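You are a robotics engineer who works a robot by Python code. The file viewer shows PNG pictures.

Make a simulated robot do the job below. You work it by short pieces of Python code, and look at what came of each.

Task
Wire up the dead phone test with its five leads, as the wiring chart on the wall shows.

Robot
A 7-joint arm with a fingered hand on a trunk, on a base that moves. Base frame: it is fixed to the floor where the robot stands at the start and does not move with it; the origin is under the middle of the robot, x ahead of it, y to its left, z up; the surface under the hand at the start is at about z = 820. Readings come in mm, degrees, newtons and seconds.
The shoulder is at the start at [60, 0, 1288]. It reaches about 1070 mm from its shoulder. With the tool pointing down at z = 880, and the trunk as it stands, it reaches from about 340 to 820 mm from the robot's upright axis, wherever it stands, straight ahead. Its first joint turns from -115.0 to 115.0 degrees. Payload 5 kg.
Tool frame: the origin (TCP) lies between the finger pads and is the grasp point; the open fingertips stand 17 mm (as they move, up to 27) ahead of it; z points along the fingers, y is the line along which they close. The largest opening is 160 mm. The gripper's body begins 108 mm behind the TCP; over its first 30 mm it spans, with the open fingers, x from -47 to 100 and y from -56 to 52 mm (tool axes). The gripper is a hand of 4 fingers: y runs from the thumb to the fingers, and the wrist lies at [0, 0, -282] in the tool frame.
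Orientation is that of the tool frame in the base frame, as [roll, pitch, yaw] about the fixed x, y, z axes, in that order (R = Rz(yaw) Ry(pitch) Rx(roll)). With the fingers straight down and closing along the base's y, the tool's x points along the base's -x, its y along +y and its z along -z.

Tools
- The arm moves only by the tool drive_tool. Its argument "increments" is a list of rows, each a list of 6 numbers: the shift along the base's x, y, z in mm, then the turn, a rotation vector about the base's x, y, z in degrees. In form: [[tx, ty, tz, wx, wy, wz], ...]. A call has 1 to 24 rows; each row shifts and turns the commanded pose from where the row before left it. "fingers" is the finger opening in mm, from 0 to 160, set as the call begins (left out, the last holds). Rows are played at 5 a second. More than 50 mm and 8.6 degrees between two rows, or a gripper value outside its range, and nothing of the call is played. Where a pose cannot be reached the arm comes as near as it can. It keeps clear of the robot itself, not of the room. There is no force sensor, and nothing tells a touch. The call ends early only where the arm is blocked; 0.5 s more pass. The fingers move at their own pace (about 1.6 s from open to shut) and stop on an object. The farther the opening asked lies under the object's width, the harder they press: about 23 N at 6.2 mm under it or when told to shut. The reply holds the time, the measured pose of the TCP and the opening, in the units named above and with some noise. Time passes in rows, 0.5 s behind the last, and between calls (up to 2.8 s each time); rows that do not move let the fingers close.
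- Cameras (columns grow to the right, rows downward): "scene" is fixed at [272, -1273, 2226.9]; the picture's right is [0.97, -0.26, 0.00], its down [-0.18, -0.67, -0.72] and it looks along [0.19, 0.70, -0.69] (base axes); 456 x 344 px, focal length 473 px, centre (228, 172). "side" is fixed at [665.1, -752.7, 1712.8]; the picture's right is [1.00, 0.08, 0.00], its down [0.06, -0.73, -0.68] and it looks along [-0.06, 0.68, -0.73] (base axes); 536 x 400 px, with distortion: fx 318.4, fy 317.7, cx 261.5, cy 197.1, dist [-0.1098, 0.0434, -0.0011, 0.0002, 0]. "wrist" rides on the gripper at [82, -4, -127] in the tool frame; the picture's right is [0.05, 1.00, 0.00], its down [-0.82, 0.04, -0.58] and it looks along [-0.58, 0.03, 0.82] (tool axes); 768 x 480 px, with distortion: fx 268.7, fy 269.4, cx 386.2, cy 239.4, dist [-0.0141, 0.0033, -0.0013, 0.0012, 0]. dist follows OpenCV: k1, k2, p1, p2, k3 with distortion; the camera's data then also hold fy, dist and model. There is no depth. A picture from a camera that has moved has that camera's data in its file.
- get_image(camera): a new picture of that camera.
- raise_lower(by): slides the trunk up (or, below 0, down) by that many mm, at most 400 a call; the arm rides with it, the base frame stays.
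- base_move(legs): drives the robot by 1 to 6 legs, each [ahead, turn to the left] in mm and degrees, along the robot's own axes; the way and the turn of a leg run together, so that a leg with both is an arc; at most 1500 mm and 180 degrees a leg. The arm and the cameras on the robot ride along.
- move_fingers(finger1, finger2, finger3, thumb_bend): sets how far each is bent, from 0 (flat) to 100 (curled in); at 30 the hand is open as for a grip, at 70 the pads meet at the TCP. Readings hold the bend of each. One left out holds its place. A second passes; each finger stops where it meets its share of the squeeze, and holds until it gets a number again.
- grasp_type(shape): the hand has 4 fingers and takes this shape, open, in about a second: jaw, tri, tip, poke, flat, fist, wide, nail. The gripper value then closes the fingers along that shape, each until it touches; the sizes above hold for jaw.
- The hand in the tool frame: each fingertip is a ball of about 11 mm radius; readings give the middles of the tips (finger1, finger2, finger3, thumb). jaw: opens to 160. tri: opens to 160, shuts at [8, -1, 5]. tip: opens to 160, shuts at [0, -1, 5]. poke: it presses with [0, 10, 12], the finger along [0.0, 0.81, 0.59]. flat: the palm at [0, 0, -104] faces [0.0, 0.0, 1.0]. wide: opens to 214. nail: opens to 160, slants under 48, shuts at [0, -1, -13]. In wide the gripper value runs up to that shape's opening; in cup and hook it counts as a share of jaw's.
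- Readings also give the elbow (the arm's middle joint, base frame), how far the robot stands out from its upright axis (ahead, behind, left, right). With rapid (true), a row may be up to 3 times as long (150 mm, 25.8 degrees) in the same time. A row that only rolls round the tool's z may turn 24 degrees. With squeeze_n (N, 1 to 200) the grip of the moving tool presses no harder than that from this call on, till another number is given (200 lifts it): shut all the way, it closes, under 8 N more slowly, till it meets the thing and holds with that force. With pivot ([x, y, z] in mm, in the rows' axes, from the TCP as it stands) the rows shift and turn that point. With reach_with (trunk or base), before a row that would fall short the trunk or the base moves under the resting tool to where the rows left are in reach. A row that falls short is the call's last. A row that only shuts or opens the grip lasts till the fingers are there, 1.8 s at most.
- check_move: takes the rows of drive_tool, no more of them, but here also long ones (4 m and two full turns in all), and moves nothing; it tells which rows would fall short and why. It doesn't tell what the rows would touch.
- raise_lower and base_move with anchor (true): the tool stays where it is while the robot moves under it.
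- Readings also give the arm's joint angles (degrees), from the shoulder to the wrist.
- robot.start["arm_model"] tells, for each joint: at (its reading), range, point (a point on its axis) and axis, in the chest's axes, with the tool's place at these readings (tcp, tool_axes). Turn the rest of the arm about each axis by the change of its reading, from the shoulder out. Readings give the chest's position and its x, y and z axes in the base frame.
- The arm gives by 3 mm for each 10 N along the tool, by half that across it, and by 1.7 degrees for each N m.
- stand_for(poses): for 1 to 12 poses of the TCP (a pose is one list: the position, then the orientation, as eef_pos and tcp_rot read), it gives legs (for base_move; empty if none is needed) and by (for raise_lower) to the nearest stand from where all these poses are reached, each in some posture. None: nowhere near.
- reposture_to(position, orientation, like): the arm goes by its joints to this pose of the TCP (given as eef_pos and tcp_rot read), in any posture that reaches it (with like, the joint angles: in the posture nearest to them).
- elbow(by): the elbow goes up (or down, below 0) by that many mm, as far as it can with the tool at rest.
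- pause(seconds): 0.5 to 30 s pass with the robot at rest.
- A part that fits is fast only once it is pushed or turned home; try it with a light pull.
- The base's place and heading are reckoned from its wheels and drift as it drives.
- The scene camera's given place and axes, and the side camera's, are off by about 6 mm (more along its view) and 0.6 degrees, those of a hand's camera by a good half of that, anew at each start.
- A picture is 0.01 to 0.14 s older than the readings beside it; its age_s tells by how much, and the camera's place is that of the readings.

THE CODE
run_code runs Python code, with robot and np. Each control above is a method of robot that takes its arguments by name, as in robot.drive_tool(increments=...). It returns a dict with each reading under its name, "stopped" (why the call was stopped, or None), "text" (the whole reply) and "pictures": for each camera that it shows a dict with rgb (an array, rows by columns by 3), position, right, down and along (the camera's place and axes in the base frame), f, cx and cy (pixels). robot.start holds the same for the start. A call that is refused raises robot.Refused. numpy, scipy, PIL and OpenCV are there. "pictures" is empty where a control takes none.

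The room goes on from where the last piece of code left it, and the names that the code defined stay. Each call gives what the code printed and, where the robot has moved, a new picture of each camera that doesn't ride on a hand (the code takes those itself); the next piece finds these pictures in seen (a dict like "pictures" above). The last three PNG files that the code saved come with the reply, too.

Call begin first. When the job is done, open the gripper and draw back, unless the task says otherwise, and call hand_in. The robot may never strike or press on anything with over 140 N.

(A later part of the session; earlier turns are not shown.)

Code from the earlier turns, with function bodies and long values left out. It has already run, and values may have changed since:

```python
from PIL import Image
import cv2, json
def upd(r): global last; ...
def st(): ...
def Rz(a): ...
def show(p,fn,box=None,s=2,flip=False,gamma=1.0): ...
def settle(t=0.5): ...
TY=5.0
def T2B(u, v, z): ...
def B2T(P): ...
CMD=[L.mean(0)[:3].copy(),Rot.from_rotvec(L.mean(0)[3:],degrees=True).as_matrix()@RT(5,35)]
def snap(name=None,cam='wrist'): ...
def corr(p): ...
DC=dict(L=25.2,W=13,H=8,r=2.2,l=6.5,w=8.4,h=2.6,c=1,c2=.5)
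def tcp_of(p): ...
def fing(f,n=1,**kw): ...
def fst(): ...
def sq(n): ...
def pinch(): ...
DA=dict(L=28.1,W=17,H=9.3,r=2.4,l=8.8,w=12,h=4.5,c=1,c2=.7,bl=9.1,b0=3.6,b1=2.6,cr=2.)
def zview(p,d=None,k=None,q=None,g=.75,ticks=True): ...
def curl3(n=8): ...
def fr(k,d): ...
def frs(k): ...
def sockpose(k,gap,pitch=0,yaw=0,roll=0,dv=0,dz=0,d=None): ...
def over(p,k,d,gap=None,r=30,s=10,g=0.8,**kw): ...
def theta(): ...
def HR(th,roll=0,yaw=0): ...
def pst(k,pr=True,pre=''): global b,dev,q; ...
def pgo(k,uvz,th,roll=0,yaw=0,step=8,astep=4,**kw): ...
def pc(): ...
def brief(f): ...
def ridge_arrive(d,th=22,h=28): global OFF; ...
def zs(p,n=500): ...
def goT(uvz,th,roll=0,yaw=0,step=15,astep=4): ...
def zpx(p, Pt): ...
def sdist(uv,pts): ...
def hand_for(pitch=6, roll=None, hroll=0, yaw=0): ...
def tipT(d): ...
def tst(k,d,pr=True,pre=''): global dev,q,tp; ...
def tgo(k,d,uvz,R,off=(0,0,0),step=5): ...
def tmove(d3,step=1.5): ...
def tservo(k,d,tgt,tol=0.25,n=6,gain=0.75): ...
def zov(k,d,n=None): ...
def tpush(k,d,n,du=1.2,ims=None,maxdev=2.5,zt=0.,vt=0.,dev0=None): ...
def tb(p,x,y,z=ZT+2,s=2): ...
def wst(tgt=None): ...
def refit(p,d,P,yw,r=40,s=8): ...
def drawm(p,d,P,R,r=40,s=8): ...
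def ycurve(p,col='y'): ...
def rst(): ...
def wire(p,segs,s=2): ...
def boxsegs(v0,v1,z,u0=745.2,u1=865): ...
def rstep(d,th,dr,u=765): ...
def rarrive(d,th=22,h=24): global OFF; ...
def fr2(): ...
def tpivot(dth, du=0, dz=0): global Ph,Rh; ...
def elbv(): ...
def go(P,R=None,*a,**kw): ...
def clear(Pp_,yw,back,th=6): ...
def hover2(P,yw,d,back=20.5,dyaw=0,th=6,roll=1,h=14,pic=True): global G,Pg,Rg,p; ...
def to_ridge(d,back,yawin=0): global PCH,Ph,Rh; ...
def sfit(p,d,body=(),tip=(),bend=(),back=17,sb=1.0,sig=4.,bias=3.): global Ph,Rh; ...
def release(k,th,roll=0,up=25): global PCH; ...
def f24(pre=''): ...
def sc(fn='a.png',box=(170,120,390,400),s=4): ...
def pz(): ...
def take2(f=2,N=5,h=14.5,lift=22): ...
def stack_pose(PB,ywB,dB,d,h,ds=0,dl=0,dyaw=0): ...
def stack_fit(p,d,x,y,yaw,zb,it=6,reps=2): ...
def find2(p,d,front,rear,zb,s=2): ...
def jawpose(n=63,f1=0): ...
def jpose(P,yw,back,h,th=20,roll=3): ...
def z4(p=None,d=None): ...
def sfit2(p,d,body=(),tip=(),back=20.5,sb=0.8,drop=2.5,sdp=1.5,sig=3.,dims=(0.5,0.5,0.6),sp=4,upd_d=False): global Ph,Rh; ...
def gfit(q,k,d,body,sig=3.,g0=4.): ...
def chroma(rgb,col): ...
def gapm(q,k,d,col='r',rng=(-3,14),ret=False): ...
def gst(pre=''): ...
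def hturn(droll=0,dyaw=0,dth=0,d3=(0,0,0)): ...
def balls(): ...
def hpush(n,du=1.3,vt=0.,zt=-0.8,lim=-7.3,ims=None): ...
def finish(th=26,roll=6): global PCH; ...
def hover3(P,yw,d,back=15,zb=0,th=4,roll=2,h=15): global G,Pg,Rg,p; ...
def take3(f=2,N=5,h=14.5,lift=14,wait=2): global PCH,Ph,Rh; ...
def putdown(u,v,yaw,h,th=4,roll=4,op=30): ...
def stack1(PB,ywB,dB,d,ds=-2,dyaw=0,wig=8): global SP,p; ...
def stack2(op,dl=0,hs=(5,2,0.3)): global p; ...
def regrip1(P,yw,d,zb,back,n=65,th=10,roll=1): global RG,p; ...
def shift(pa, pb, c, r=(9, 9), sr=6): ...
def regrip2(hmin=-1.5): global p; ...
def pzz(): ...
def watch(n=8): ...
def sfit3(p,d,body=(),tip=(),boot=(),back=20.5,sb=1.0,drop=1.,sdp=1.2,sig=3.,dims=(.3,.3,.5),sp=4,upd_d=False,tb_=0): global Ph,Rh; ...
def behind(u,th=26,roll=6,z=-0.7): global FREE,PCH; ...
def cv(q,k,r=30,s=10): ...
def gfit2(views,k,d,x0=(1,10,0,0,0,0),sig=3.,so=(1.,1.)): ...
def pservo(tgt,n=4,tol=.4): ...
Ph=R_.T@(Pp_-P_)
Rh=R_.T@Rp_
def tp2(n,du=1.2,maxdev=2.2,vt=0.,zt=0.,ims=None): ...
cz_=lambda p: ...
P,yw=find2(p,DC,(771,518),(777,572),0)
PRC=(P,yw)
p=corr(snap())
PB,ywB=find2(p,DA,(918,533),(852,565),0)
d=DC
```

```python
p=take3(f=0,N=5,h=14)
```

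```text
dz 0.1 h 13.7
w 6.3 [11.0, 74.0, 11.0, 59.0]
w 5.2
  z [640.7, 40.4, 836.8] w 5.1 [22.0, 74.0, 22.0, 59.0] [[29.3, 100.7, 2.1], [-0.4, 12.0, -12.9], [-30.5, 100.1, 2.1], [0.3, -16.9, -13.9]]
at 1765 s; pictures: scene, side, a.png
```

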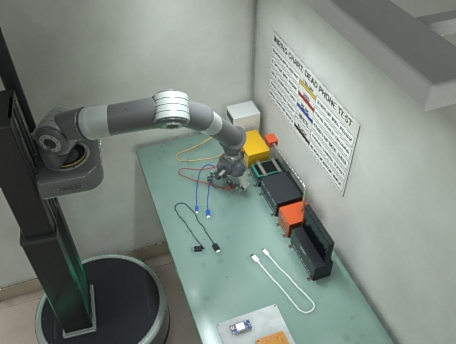

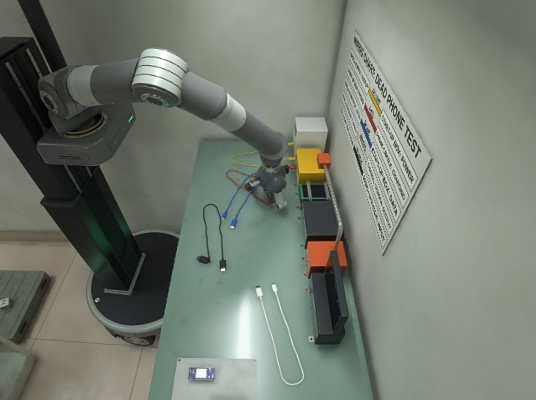

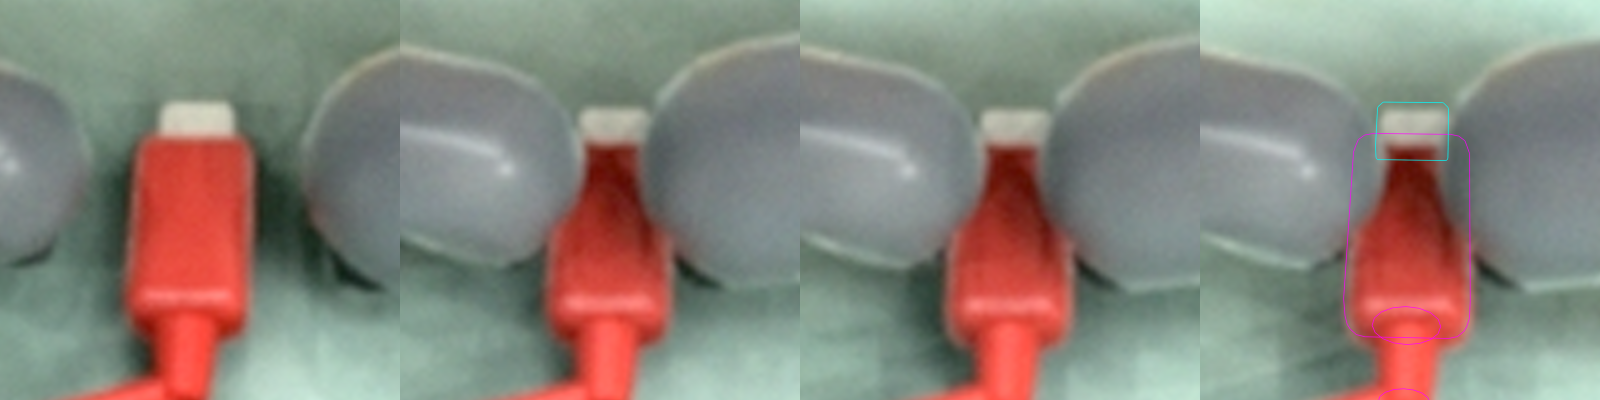

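```python
Ph=Ph-Rh[:,0]*1.1
goT((640,-17,868),4,3,28,step=6)
goT((560,-50,868),4,3,-30,step=10,astep=6)
goT((510,-100,866),4,3,-40,step=10,astep=6); settle(); fst()
p=corr(snap()); show(p,'w.png',None,2,True); sc(box=(190,130,330,280),s=6)
```

```text
  z [521.8, -55.6, 853.5] w 5.1 [22.0, 74.0, 22.0, 59.0] [[29.3, 100.7, 2.1], [-0.4, 12.0, -12.9], [-30.5, 100.1, 2.1], [0.3, -16.9, -13.9]]
at 1771 s; pictures: scene, side, w.png, a.png
```

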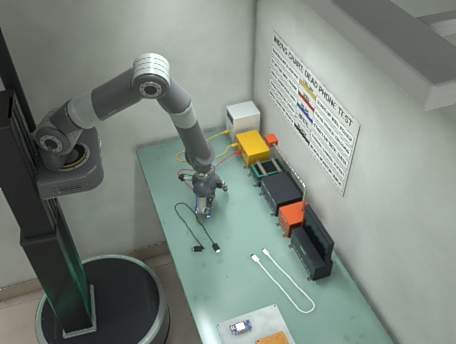

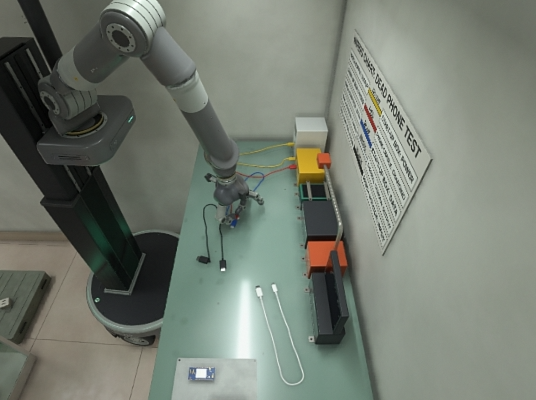

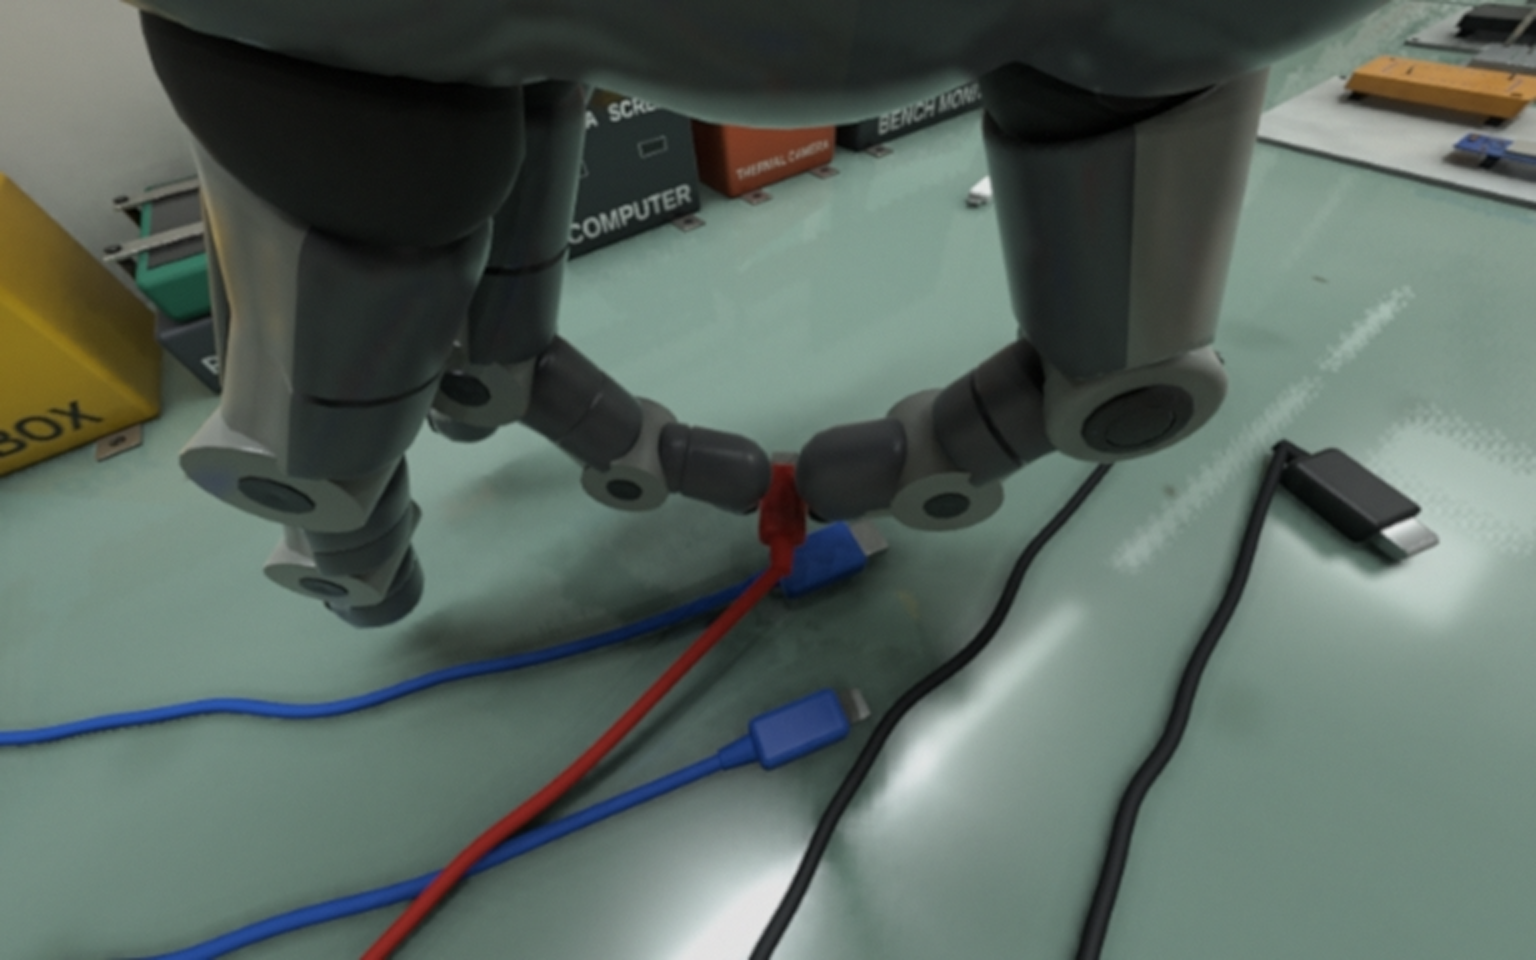

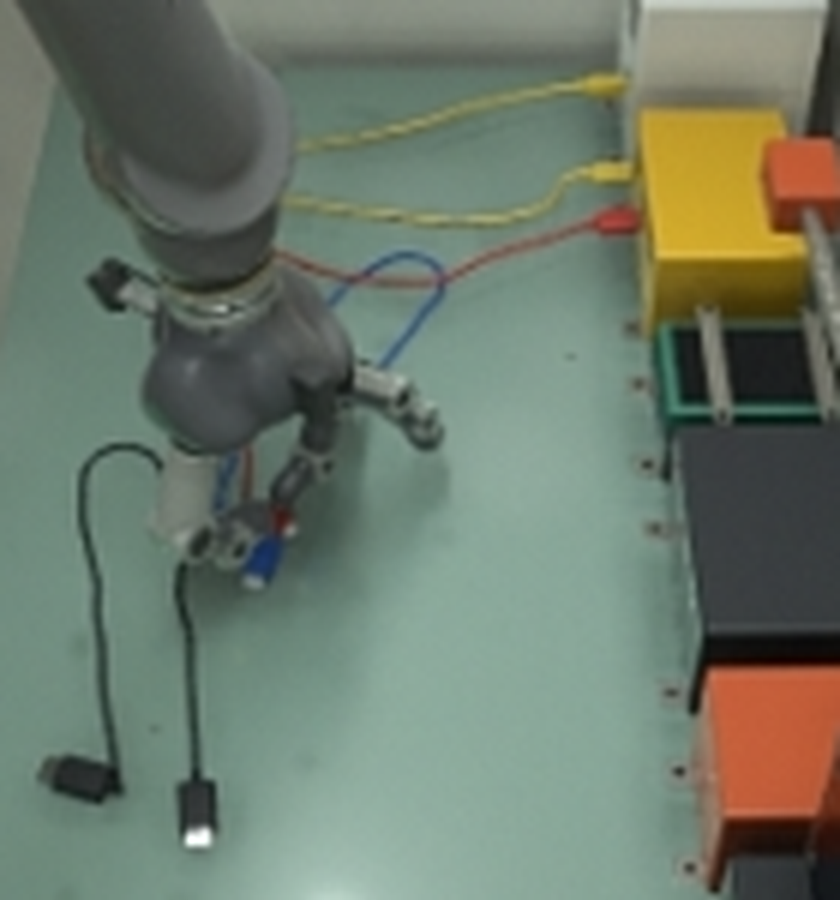

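```python
goT((515,-72,866),4,3,-96,step=8,astep=6); settle()
p=corr(snap()); show(p,'w.png',None,2,True); st()
goT((490,-90,866),4,3,-96,step=8,astep=6); settle()
p=corr(snap()); show(p,'a.png',(280,150,480,330),4,True)
```

```text
t 1774.4 pos [523.8, -27.3, 853.0] rot [176.6, 3.9, 89.1] w 5.1 J [4.8, 49.0, 4.2, 117.5, -38.2, 14.3, 28.7] elb [378.3, -23.9, 1506.3] chest [0.9, 0.8, 1282.0]
at 1776 s; pictures: scene, side, w.png, a.png
```

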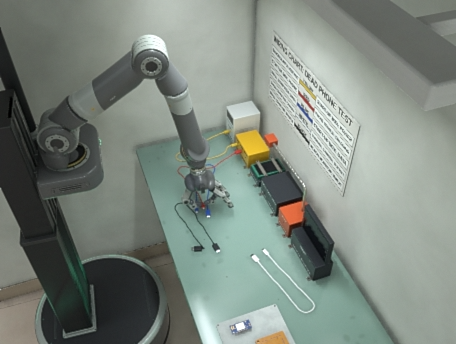

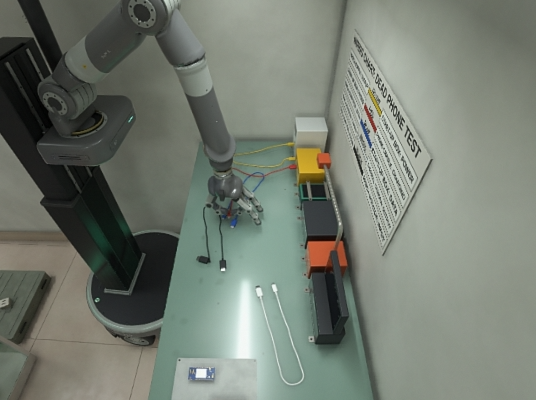

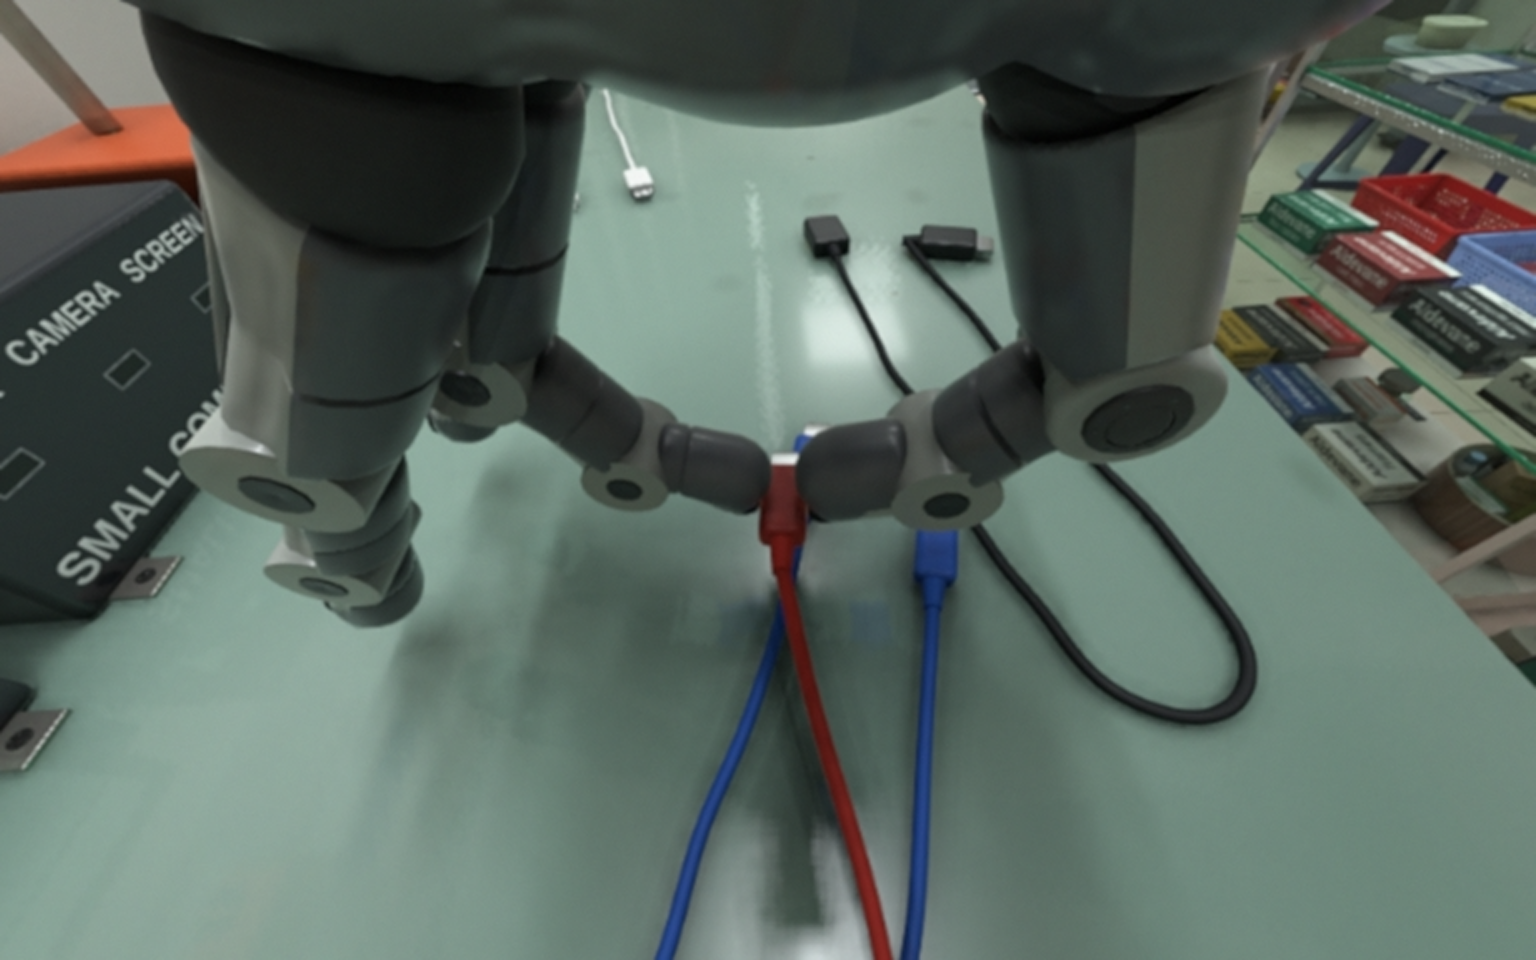

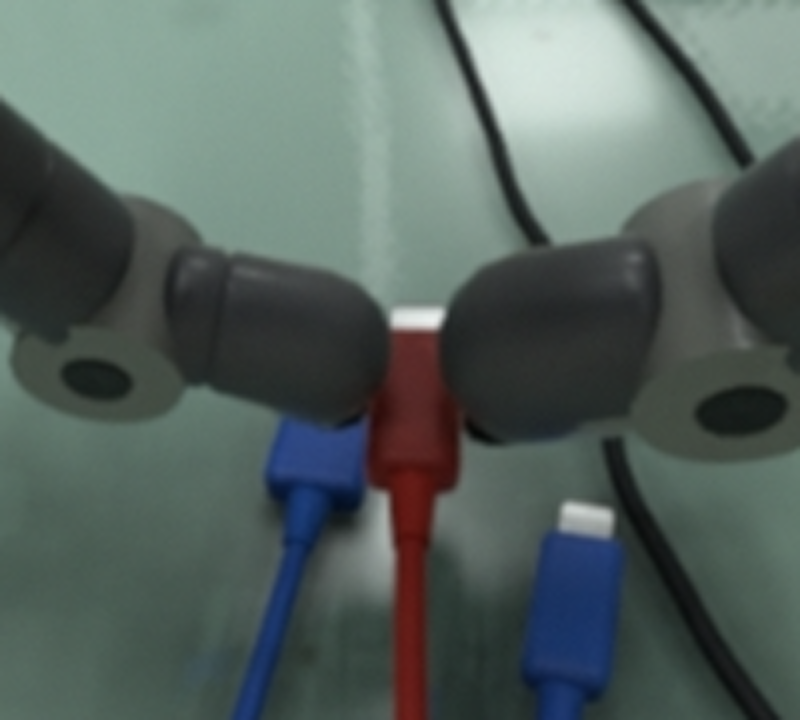

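```python
goT((486,-118,866),4,3,-96,step=8,astep=6); settle()
p=corr(snap())
PB2,ywB2,e=stack_fit(p,DA,PB[0],PB[1],ywB,0); print(PB2-PB,ywB2-ywB,e)
Image.fromarray(np.hstack([drawm(p,DA,PB2,Rz(ywB2),r=40,s=6),cv2.resize(np.ascontiguousarray(p['rgb'][::-1,::-1]),(768,480))])).save('b.png')
```

```text
[-1.88 -1.33  0.  ] -3.543811338101534 8.7501922421921
at 1778 s; pictures: scene, side, b.png
```

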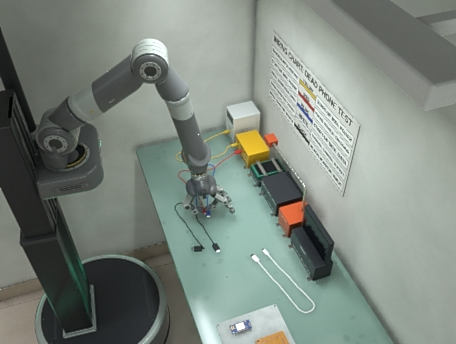

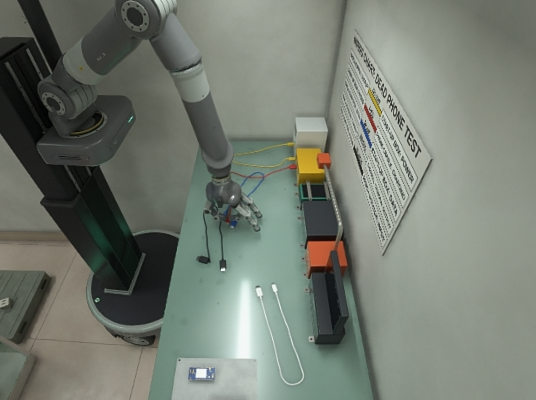

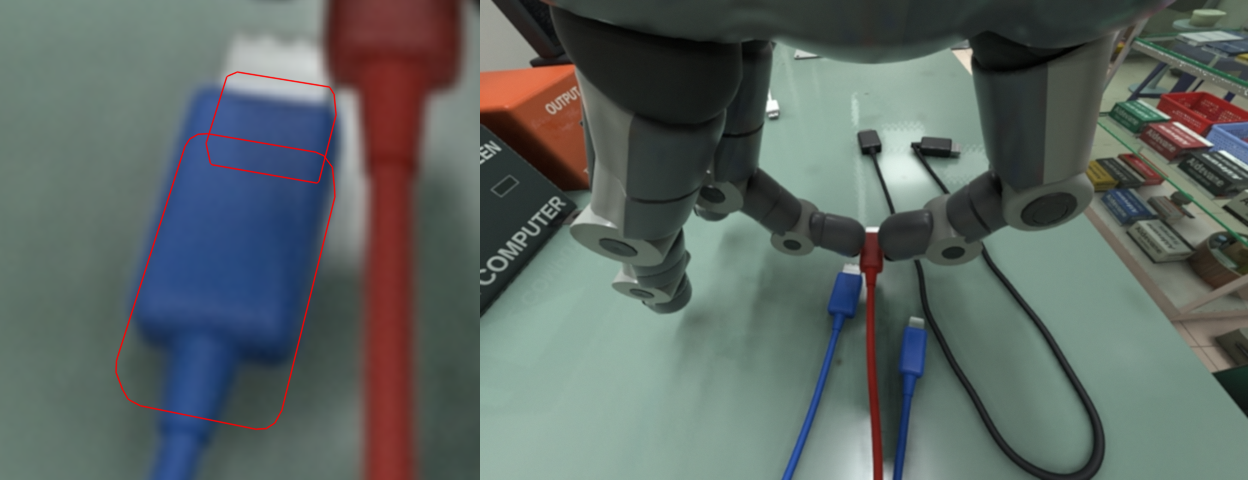

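```python
PB,ywB=find2(p,DA,(738,549),(723,622),0); a_=drawm(p,DA,PB,Rz(ywB),r=40,s=6); Image.fromarray(a_).save('a.png')
stack1(PB,ywB,DA,d,ds=-6,dyaw=2,wig=12)
```

```text
click [511.4 -78.6 829.7] -96.3 len 24.6
plug [510.78 -78.84 825.2 ] yaw -99.7 e 5.3
rel [ 0.2 -1.2 12.1]
 1780.4 [22.0, 74.0, 22.0, 59.0] [ -0.4  12.  -12.9] [  0.3 -16.9 -13.9] gap 4.9
at 1780 s; pictures: scene, side, a.png, b.png
```

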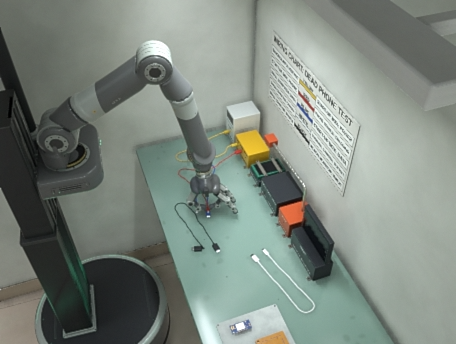

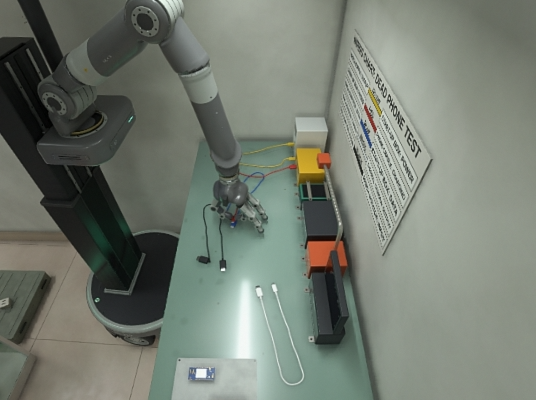

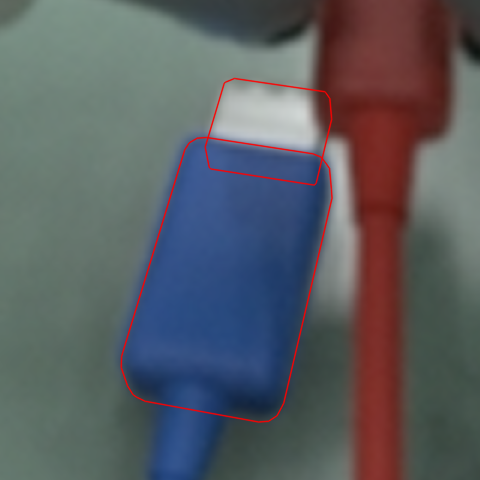

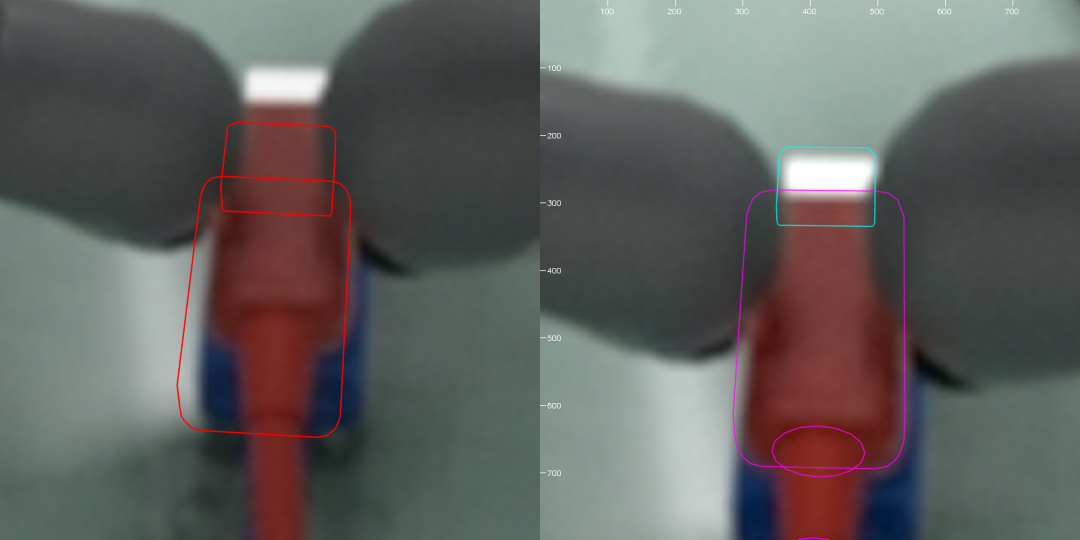

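```python
stack2(op=20,dl=-1.8)
```

```text
5 [-0.6  2.   5.8] 5.1
go err [4.19 0.03 0.79] [ 0.04 -0.4   0.59]
2 [0.2 1.9 1.5] 5.1
go err [4.39 0.03 1.99] [ 0.04 -0.4   0.59]
0.3 [0.3 2.3 0.1] 5.3
at 1787 s; pictures: scene, side, a.png, w.png
```

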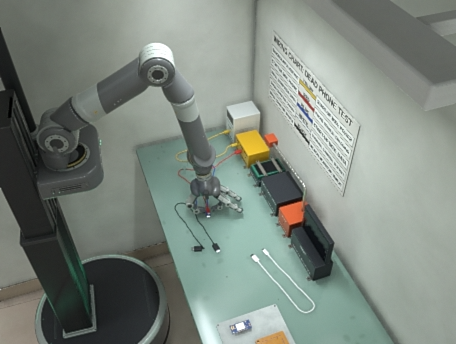

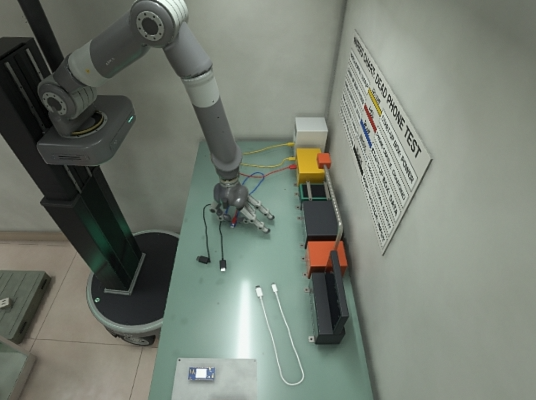

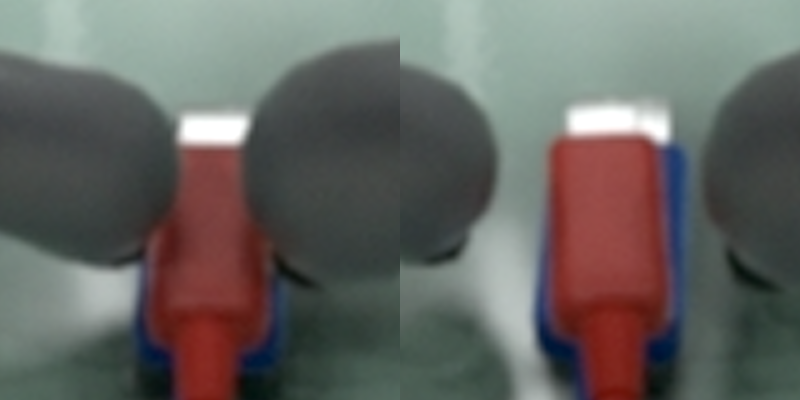

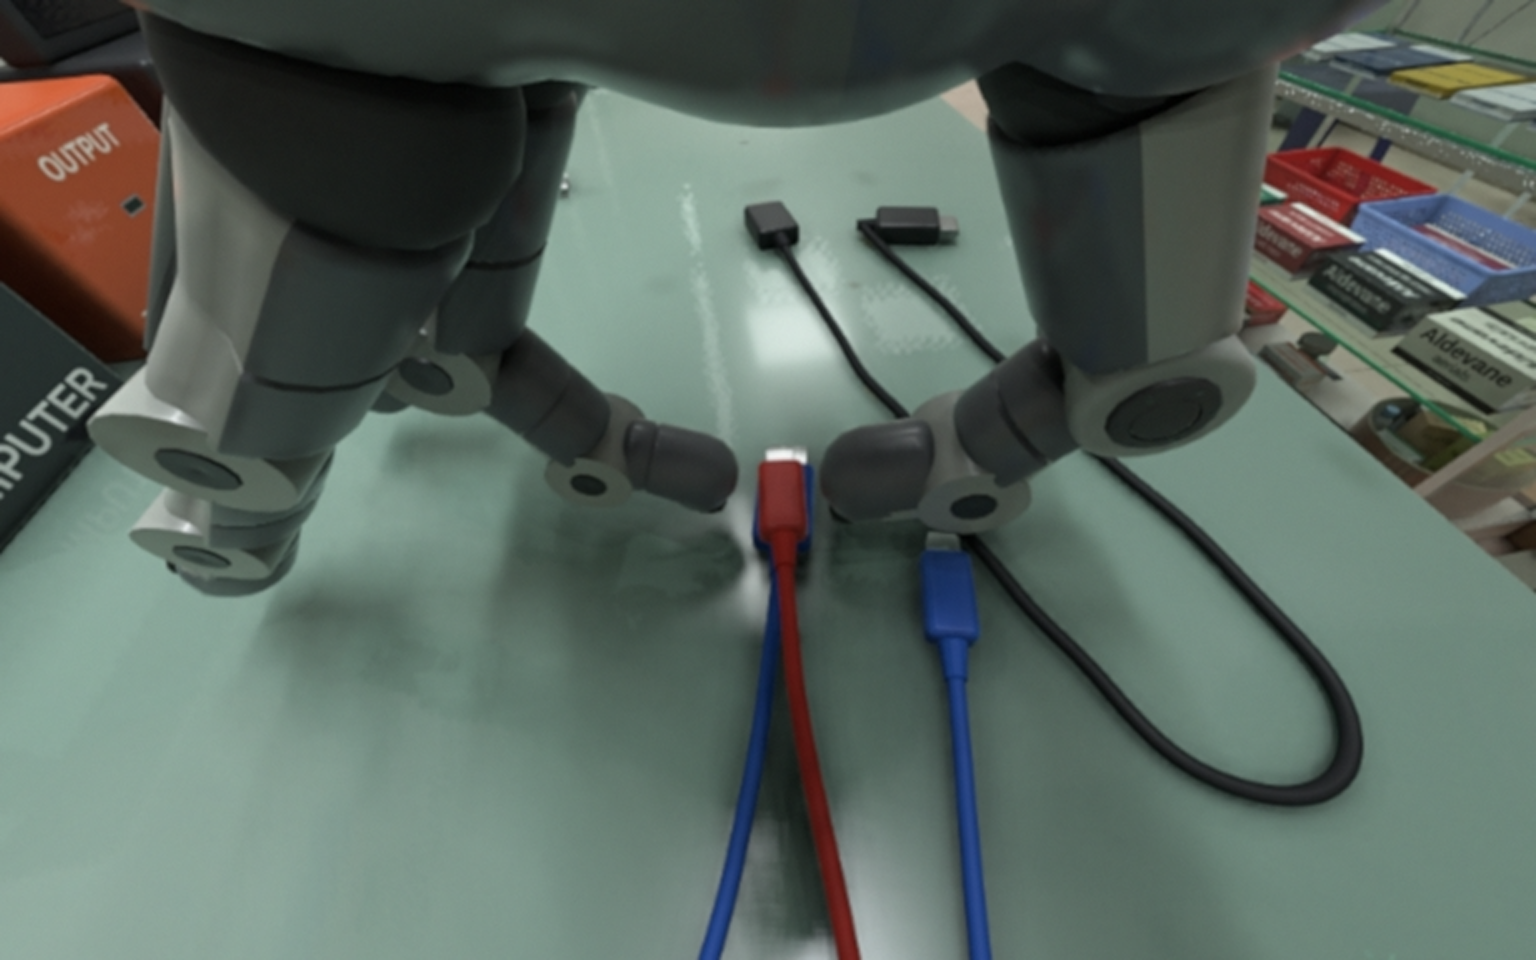

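```python
P,yw=find2(p,d,(783,462),(784,528),8.6)
regrip1(P,yw,d,8.6,back=32.2,n=66,th=10,roll=2); curl3(4); f24()
```

```text
click [511.2 -72.2 837.3] -95.2 len 22.5
plug [511.75 -73.26 833.3 ] yaw -94.0 e 5.6
  z [515.4, -59.7, 870.0] w 136.4 [0.0, 66.0, 100.0, 65.0] [[30.2, 125.8, -16.4], [0.4, 18.8, 5.5], [-30.5, -24.7, -52.8], [0.0, -20.8, 4.0]]
[0.21 0.26 0.  ] 0.4935086817659027 4.937645335967628 off [ 2.67 -0.74  0.81]
t 1802.2 pos [516.3, -41.1, 854.9] rot [177.7, 9.8, 85.8] w 136.4 J [-2.4, 49.4, -1.6, 117.2, -40.7, 17.3, 36.4] elb [379.1, 8.3, 1504.6] chest [-0.7, 0.0, 1282.2]
curl3 1  z [516.3, -41.2, 854.9] w 136.4 [0.0, 66.0, 100.0, 65.0] [[30.2, 125.8, -16.4], [0.4, 18.8, 5.5], [-30.0, -24.5, -52.9], [0.0, -20.8, 4.0]]
 1803.1 [0.0, 66.0, 100.0, 65.0] [ 0.4 18.8  5.5] [  0.  -20.8   4. ] gap 15.6
at 1803 s; pictures: scene, side, b.png
```

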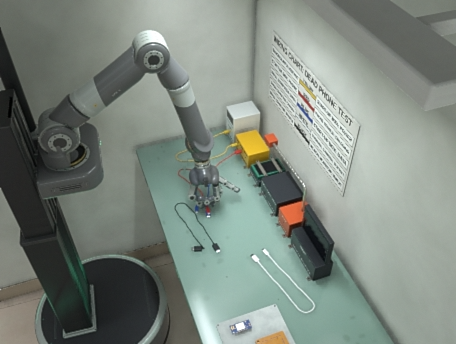

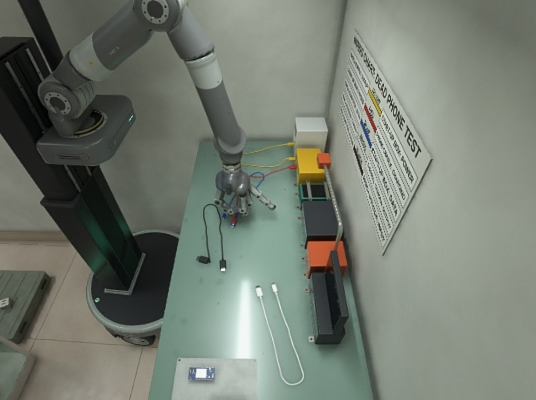

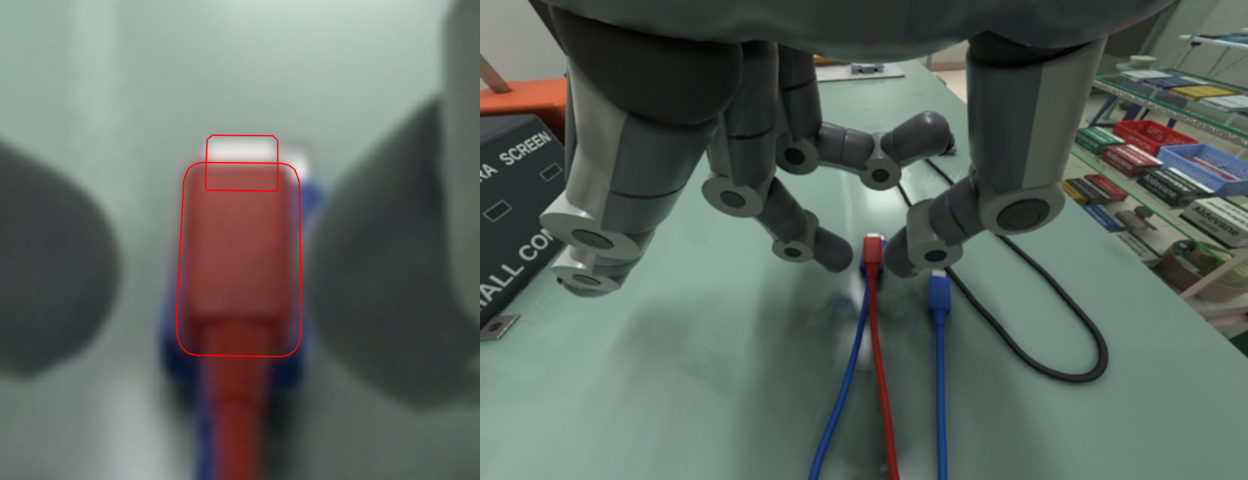

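```python
RG['back']=31.3; regrip2(); f24(); print(pzz())
Pt,Rt=tcp_of(corr(p)); print((Rz(RG['yw']).T@(Pt+Rt@pc()-RG['P'])).round(1))
```

```text
at 8: [-31.3  -1.5   7.9] -0.2
h 5 dy 0.58 dx 0.17 | h 4 dy 1.24 dx -0.07 | h 3 dy 0.60 dx 0.22 | h 2 dy 0.01 dx 0.50 | h 1 dy 0.39 dx 0.75 | 
contact est 3.2 cmd 1
 1811.4 [0.0, 66.0, 100.0, 67.0] [ 0.4 18.8  5.5] [  0.4 -20.3   4.4] gap 15.1
14.766450292909667
[-31.6   0.4   2.9]
at 1811 s; pictures: scene, side, a.png
```

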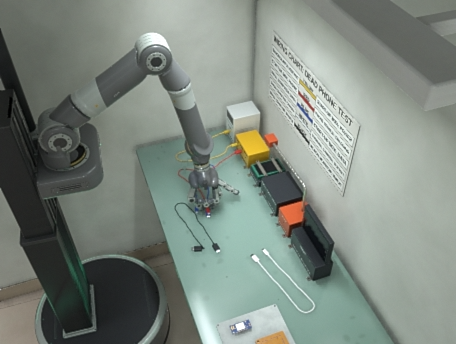

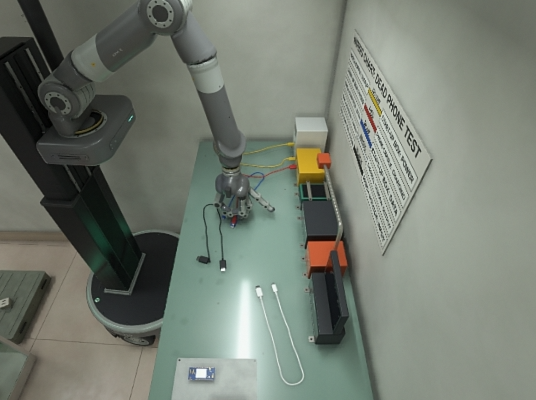

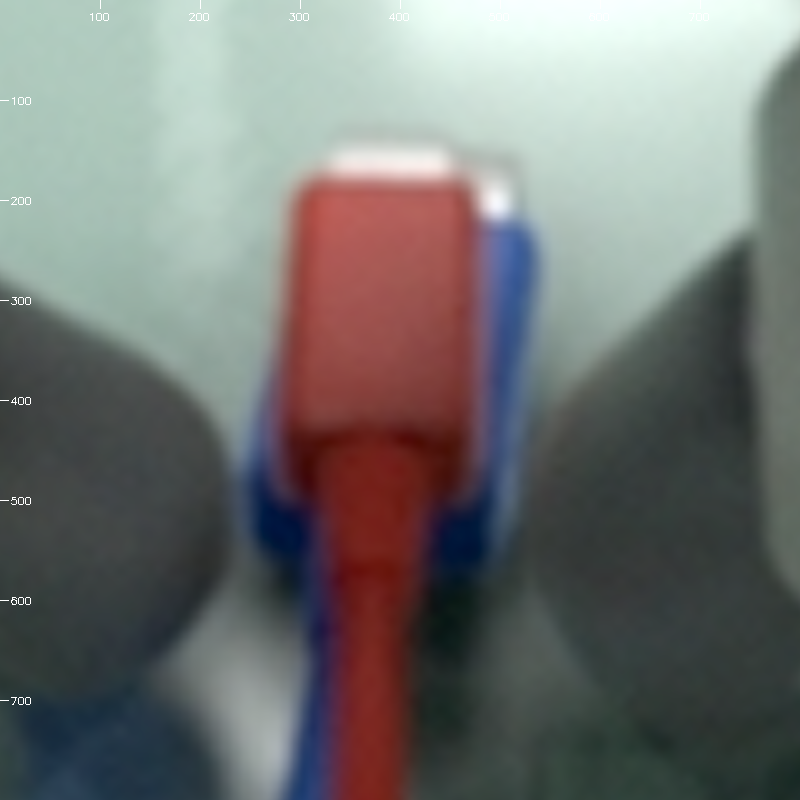

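```python
go(RG['base'],RG['Rg'],step=3); RG['roll']=-1.5; regrip2(); f24(); print(pzz())
Pt,Rt=tcp_of(corr(p)); print((Rz(RG['yw']).T@(Pt+Rt@pc()-RG['P'])).round(1))
```

```text
at 8: [-30.7  -0.3   7.2] -0.0
h 5 dy 1.34 dx -0.40 | h 4 dy 1.33 dx -0.21 | h 3 dy 1.27 dx -0.21 | h 2 dy 1.28 dx -0.23 | h 1 dy -0.09 dx -0.58 | h 0 dy -0.06 dx -0.97 | 
contact est 0.9 cmd 0
 1820.9 [0.0, 66.0, 100.0, 67.0] [-0.5 17.9  6.5] [ -0.5 -21.    5. ] gap 14.9
12.937925485035748
[-30.3   1.3   1.5]
at 1821 s; pictures: scene, side, a.png
```

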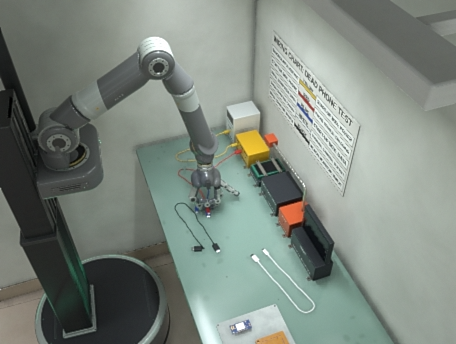

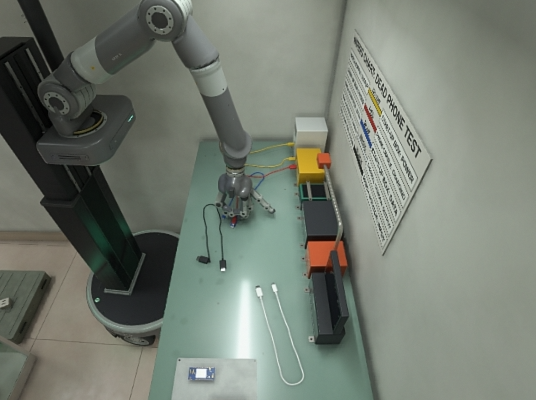

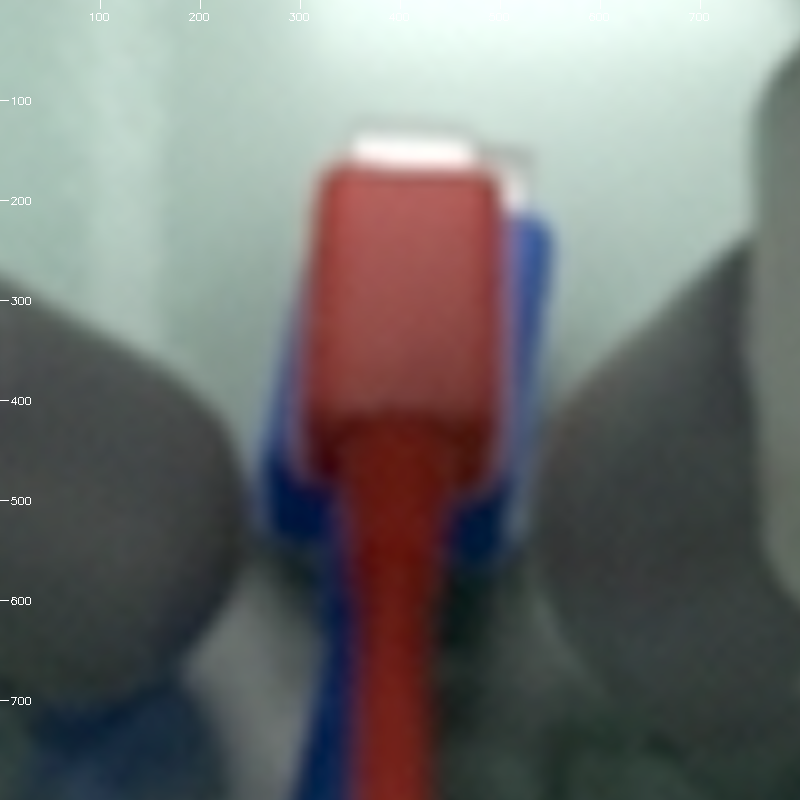

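```python
go(RG['base']+[0,0,1.3-8],RG['Rg'],step=1); settle(); ims=[z4()]
for n in (67,68,69):
    upd(robot.move_fingers(finger2=n,thumb_bend=n)); f24(); ims.append(z4())
Image.fromarray(np.hstack(ims)).save('a.png')
```

```text
1823.5 [0.0, 67.0, 100.0, 67.0] [ 0.1 16.   5.9] [ -0.2 -19.8   3.6] gap 11.9
 1824.5 [0.0, 68.0, 100.0, 68.0] [ 0.1 16.   5.9] [ -0.3 -17.6   4.1] gap 9.7
 1825.8 [0.0, 67.0, 100.0, 70.0] [ 0.1 16.   5.9] [  0.4 -11.9   4.3] gap 3.9
at 1826 s; pictures: scene, side, a.png
```

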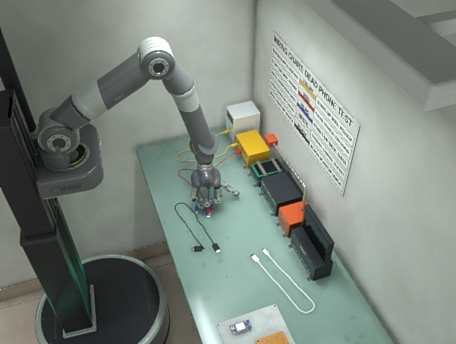

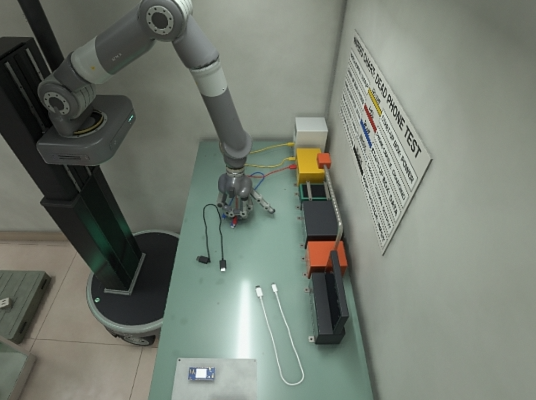

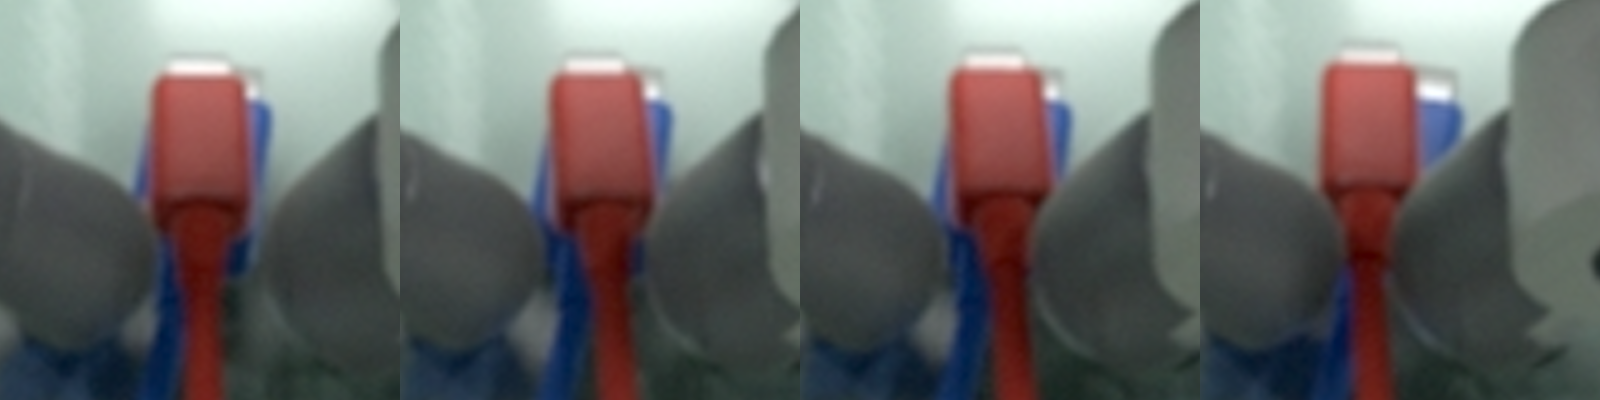

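```python
watch(6); ims=[z4()]
for h in (2,3,5):
    go(CMD[0]+[0,0,h],CMD[1],step=1); settle(1); f24(); ims.append(z4())
Image.fromarray(np.hstack(ims)).save('a.png'); p=snap(); Image.fromarray(zview(p)).save('b.png')
```

```text
(12.9 5.9|-14.7 3.9) (12.1 5.9|-14.7 3.9) (12.1 5.9|-14.7 3.9) (11.9 6.7|-14.7 3.9) (13.0 6.0|-13.6 2.2) (12.8 7.6|-15.3 3.6) [0.0, 69.0, 100.0, 69.0]
 1831.1 [0.0, 69.0, 100.0, 69.0] [ 0.2 13.2  5.6] [  0.6 -15.3   3.6] gap 4.6
 1833.1 [0.0, 69.0, 100.0, 69.0] [ 0.2 13.2  5.6] [  0.6 -15.3   3.6] gap 4.6
 1835.4 [0.0, 69.0, 100.0, 69.0] [ 0.2 13.2  5.6] [  0.6 -15.3   3.6] gap 4.6
at 1835 s; pictures: scene, side, a.png, b.png
```

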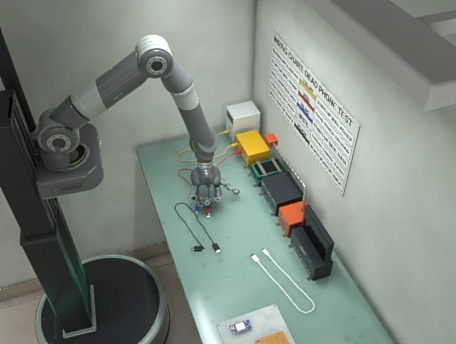

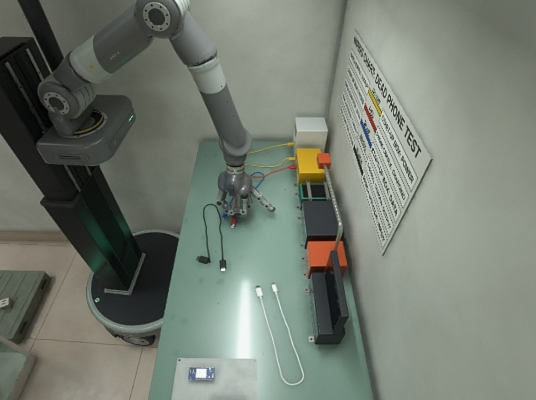

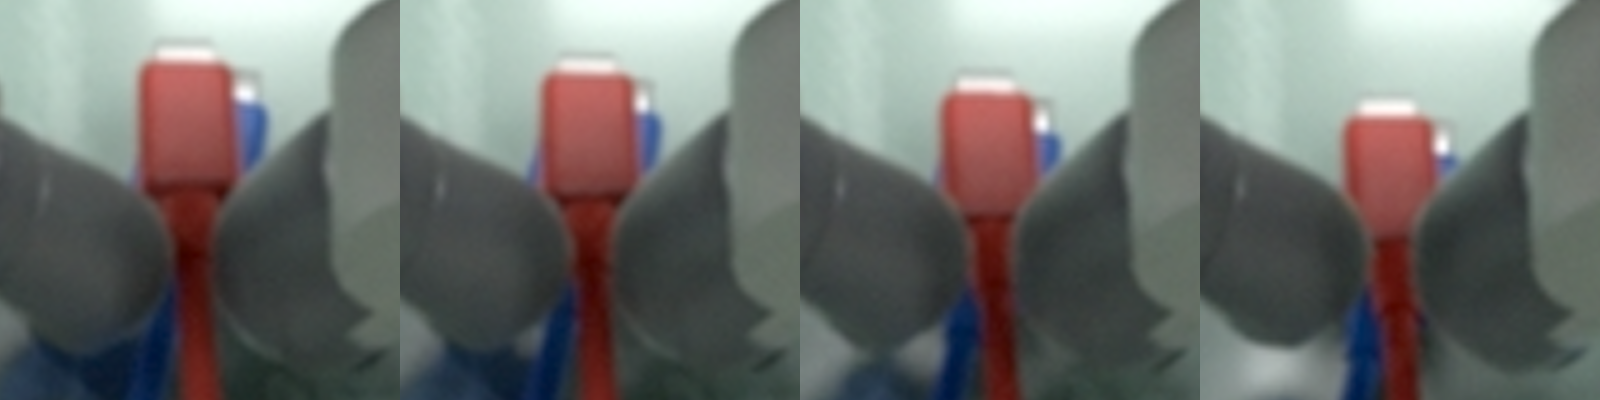

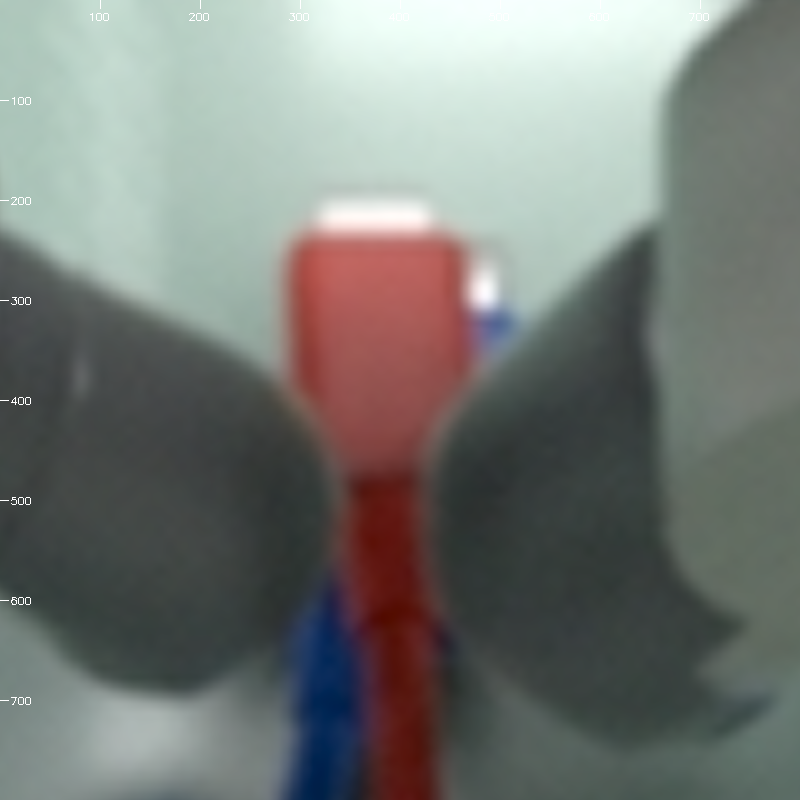

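```python
upd(robot.move_fingers(finger2=67,thumb_bend=67)); f24(); ims=[]
fw=Rz(RG['yw'])[:,0]
go(RG['base']+[0,0,1.3-8]+fw*1.5,RG['Rg'],step=1.5); settle(); ims.append(z4()); f24(); print(pzz())
upd(robot.move_fingers(finger2=71,thumb_bend=70)); f24(); ims.append(z4())
watch(6); ims.append(z4())
go(CMD[0]+[0,0,3],CMD[1],step=1); settle(1); f24(); ims.append(z4())
Image.fromarray(np.hstack(ims)).save('a.png')
```

```text
1836.3 [0.0, 67.0, 100.0, 67.0] [ 0.4 16.5  5.7] [ -0.5 -17.9   4.4] gap 10.4
 1838.5 [0.0, 67.0, 100.0, 67.0] [ 0.4 16.5  5.7] [  0.4 -19.2   4.1] gap 11.7
14.214057509507143
 1839.7 [0.0, 70.0, 100.0, 69.0] [-0.2 10.3  6.2] [ -1.  -14.    4.1] gap 0.4
(8.9 5.1|-15.2 3.6) (8.9 5.1|-15.2 3.6) (8.9 5.1|-15.2 3.6) (8.9 5.1|-15.2 3.6) (8.9 5.1|-15.2 3.6) (8.9 5.1|-15.2 3.6) [0.0, 71.0, 100.0, 69.0]
 1844.8 [0.0, 71.0, 100.0, 69.0] [0.1 8.9 5.1] [ -0.4 -15.2   3.6] gap 0.2
at 1845 s; pictures: scene, side, a.png
```

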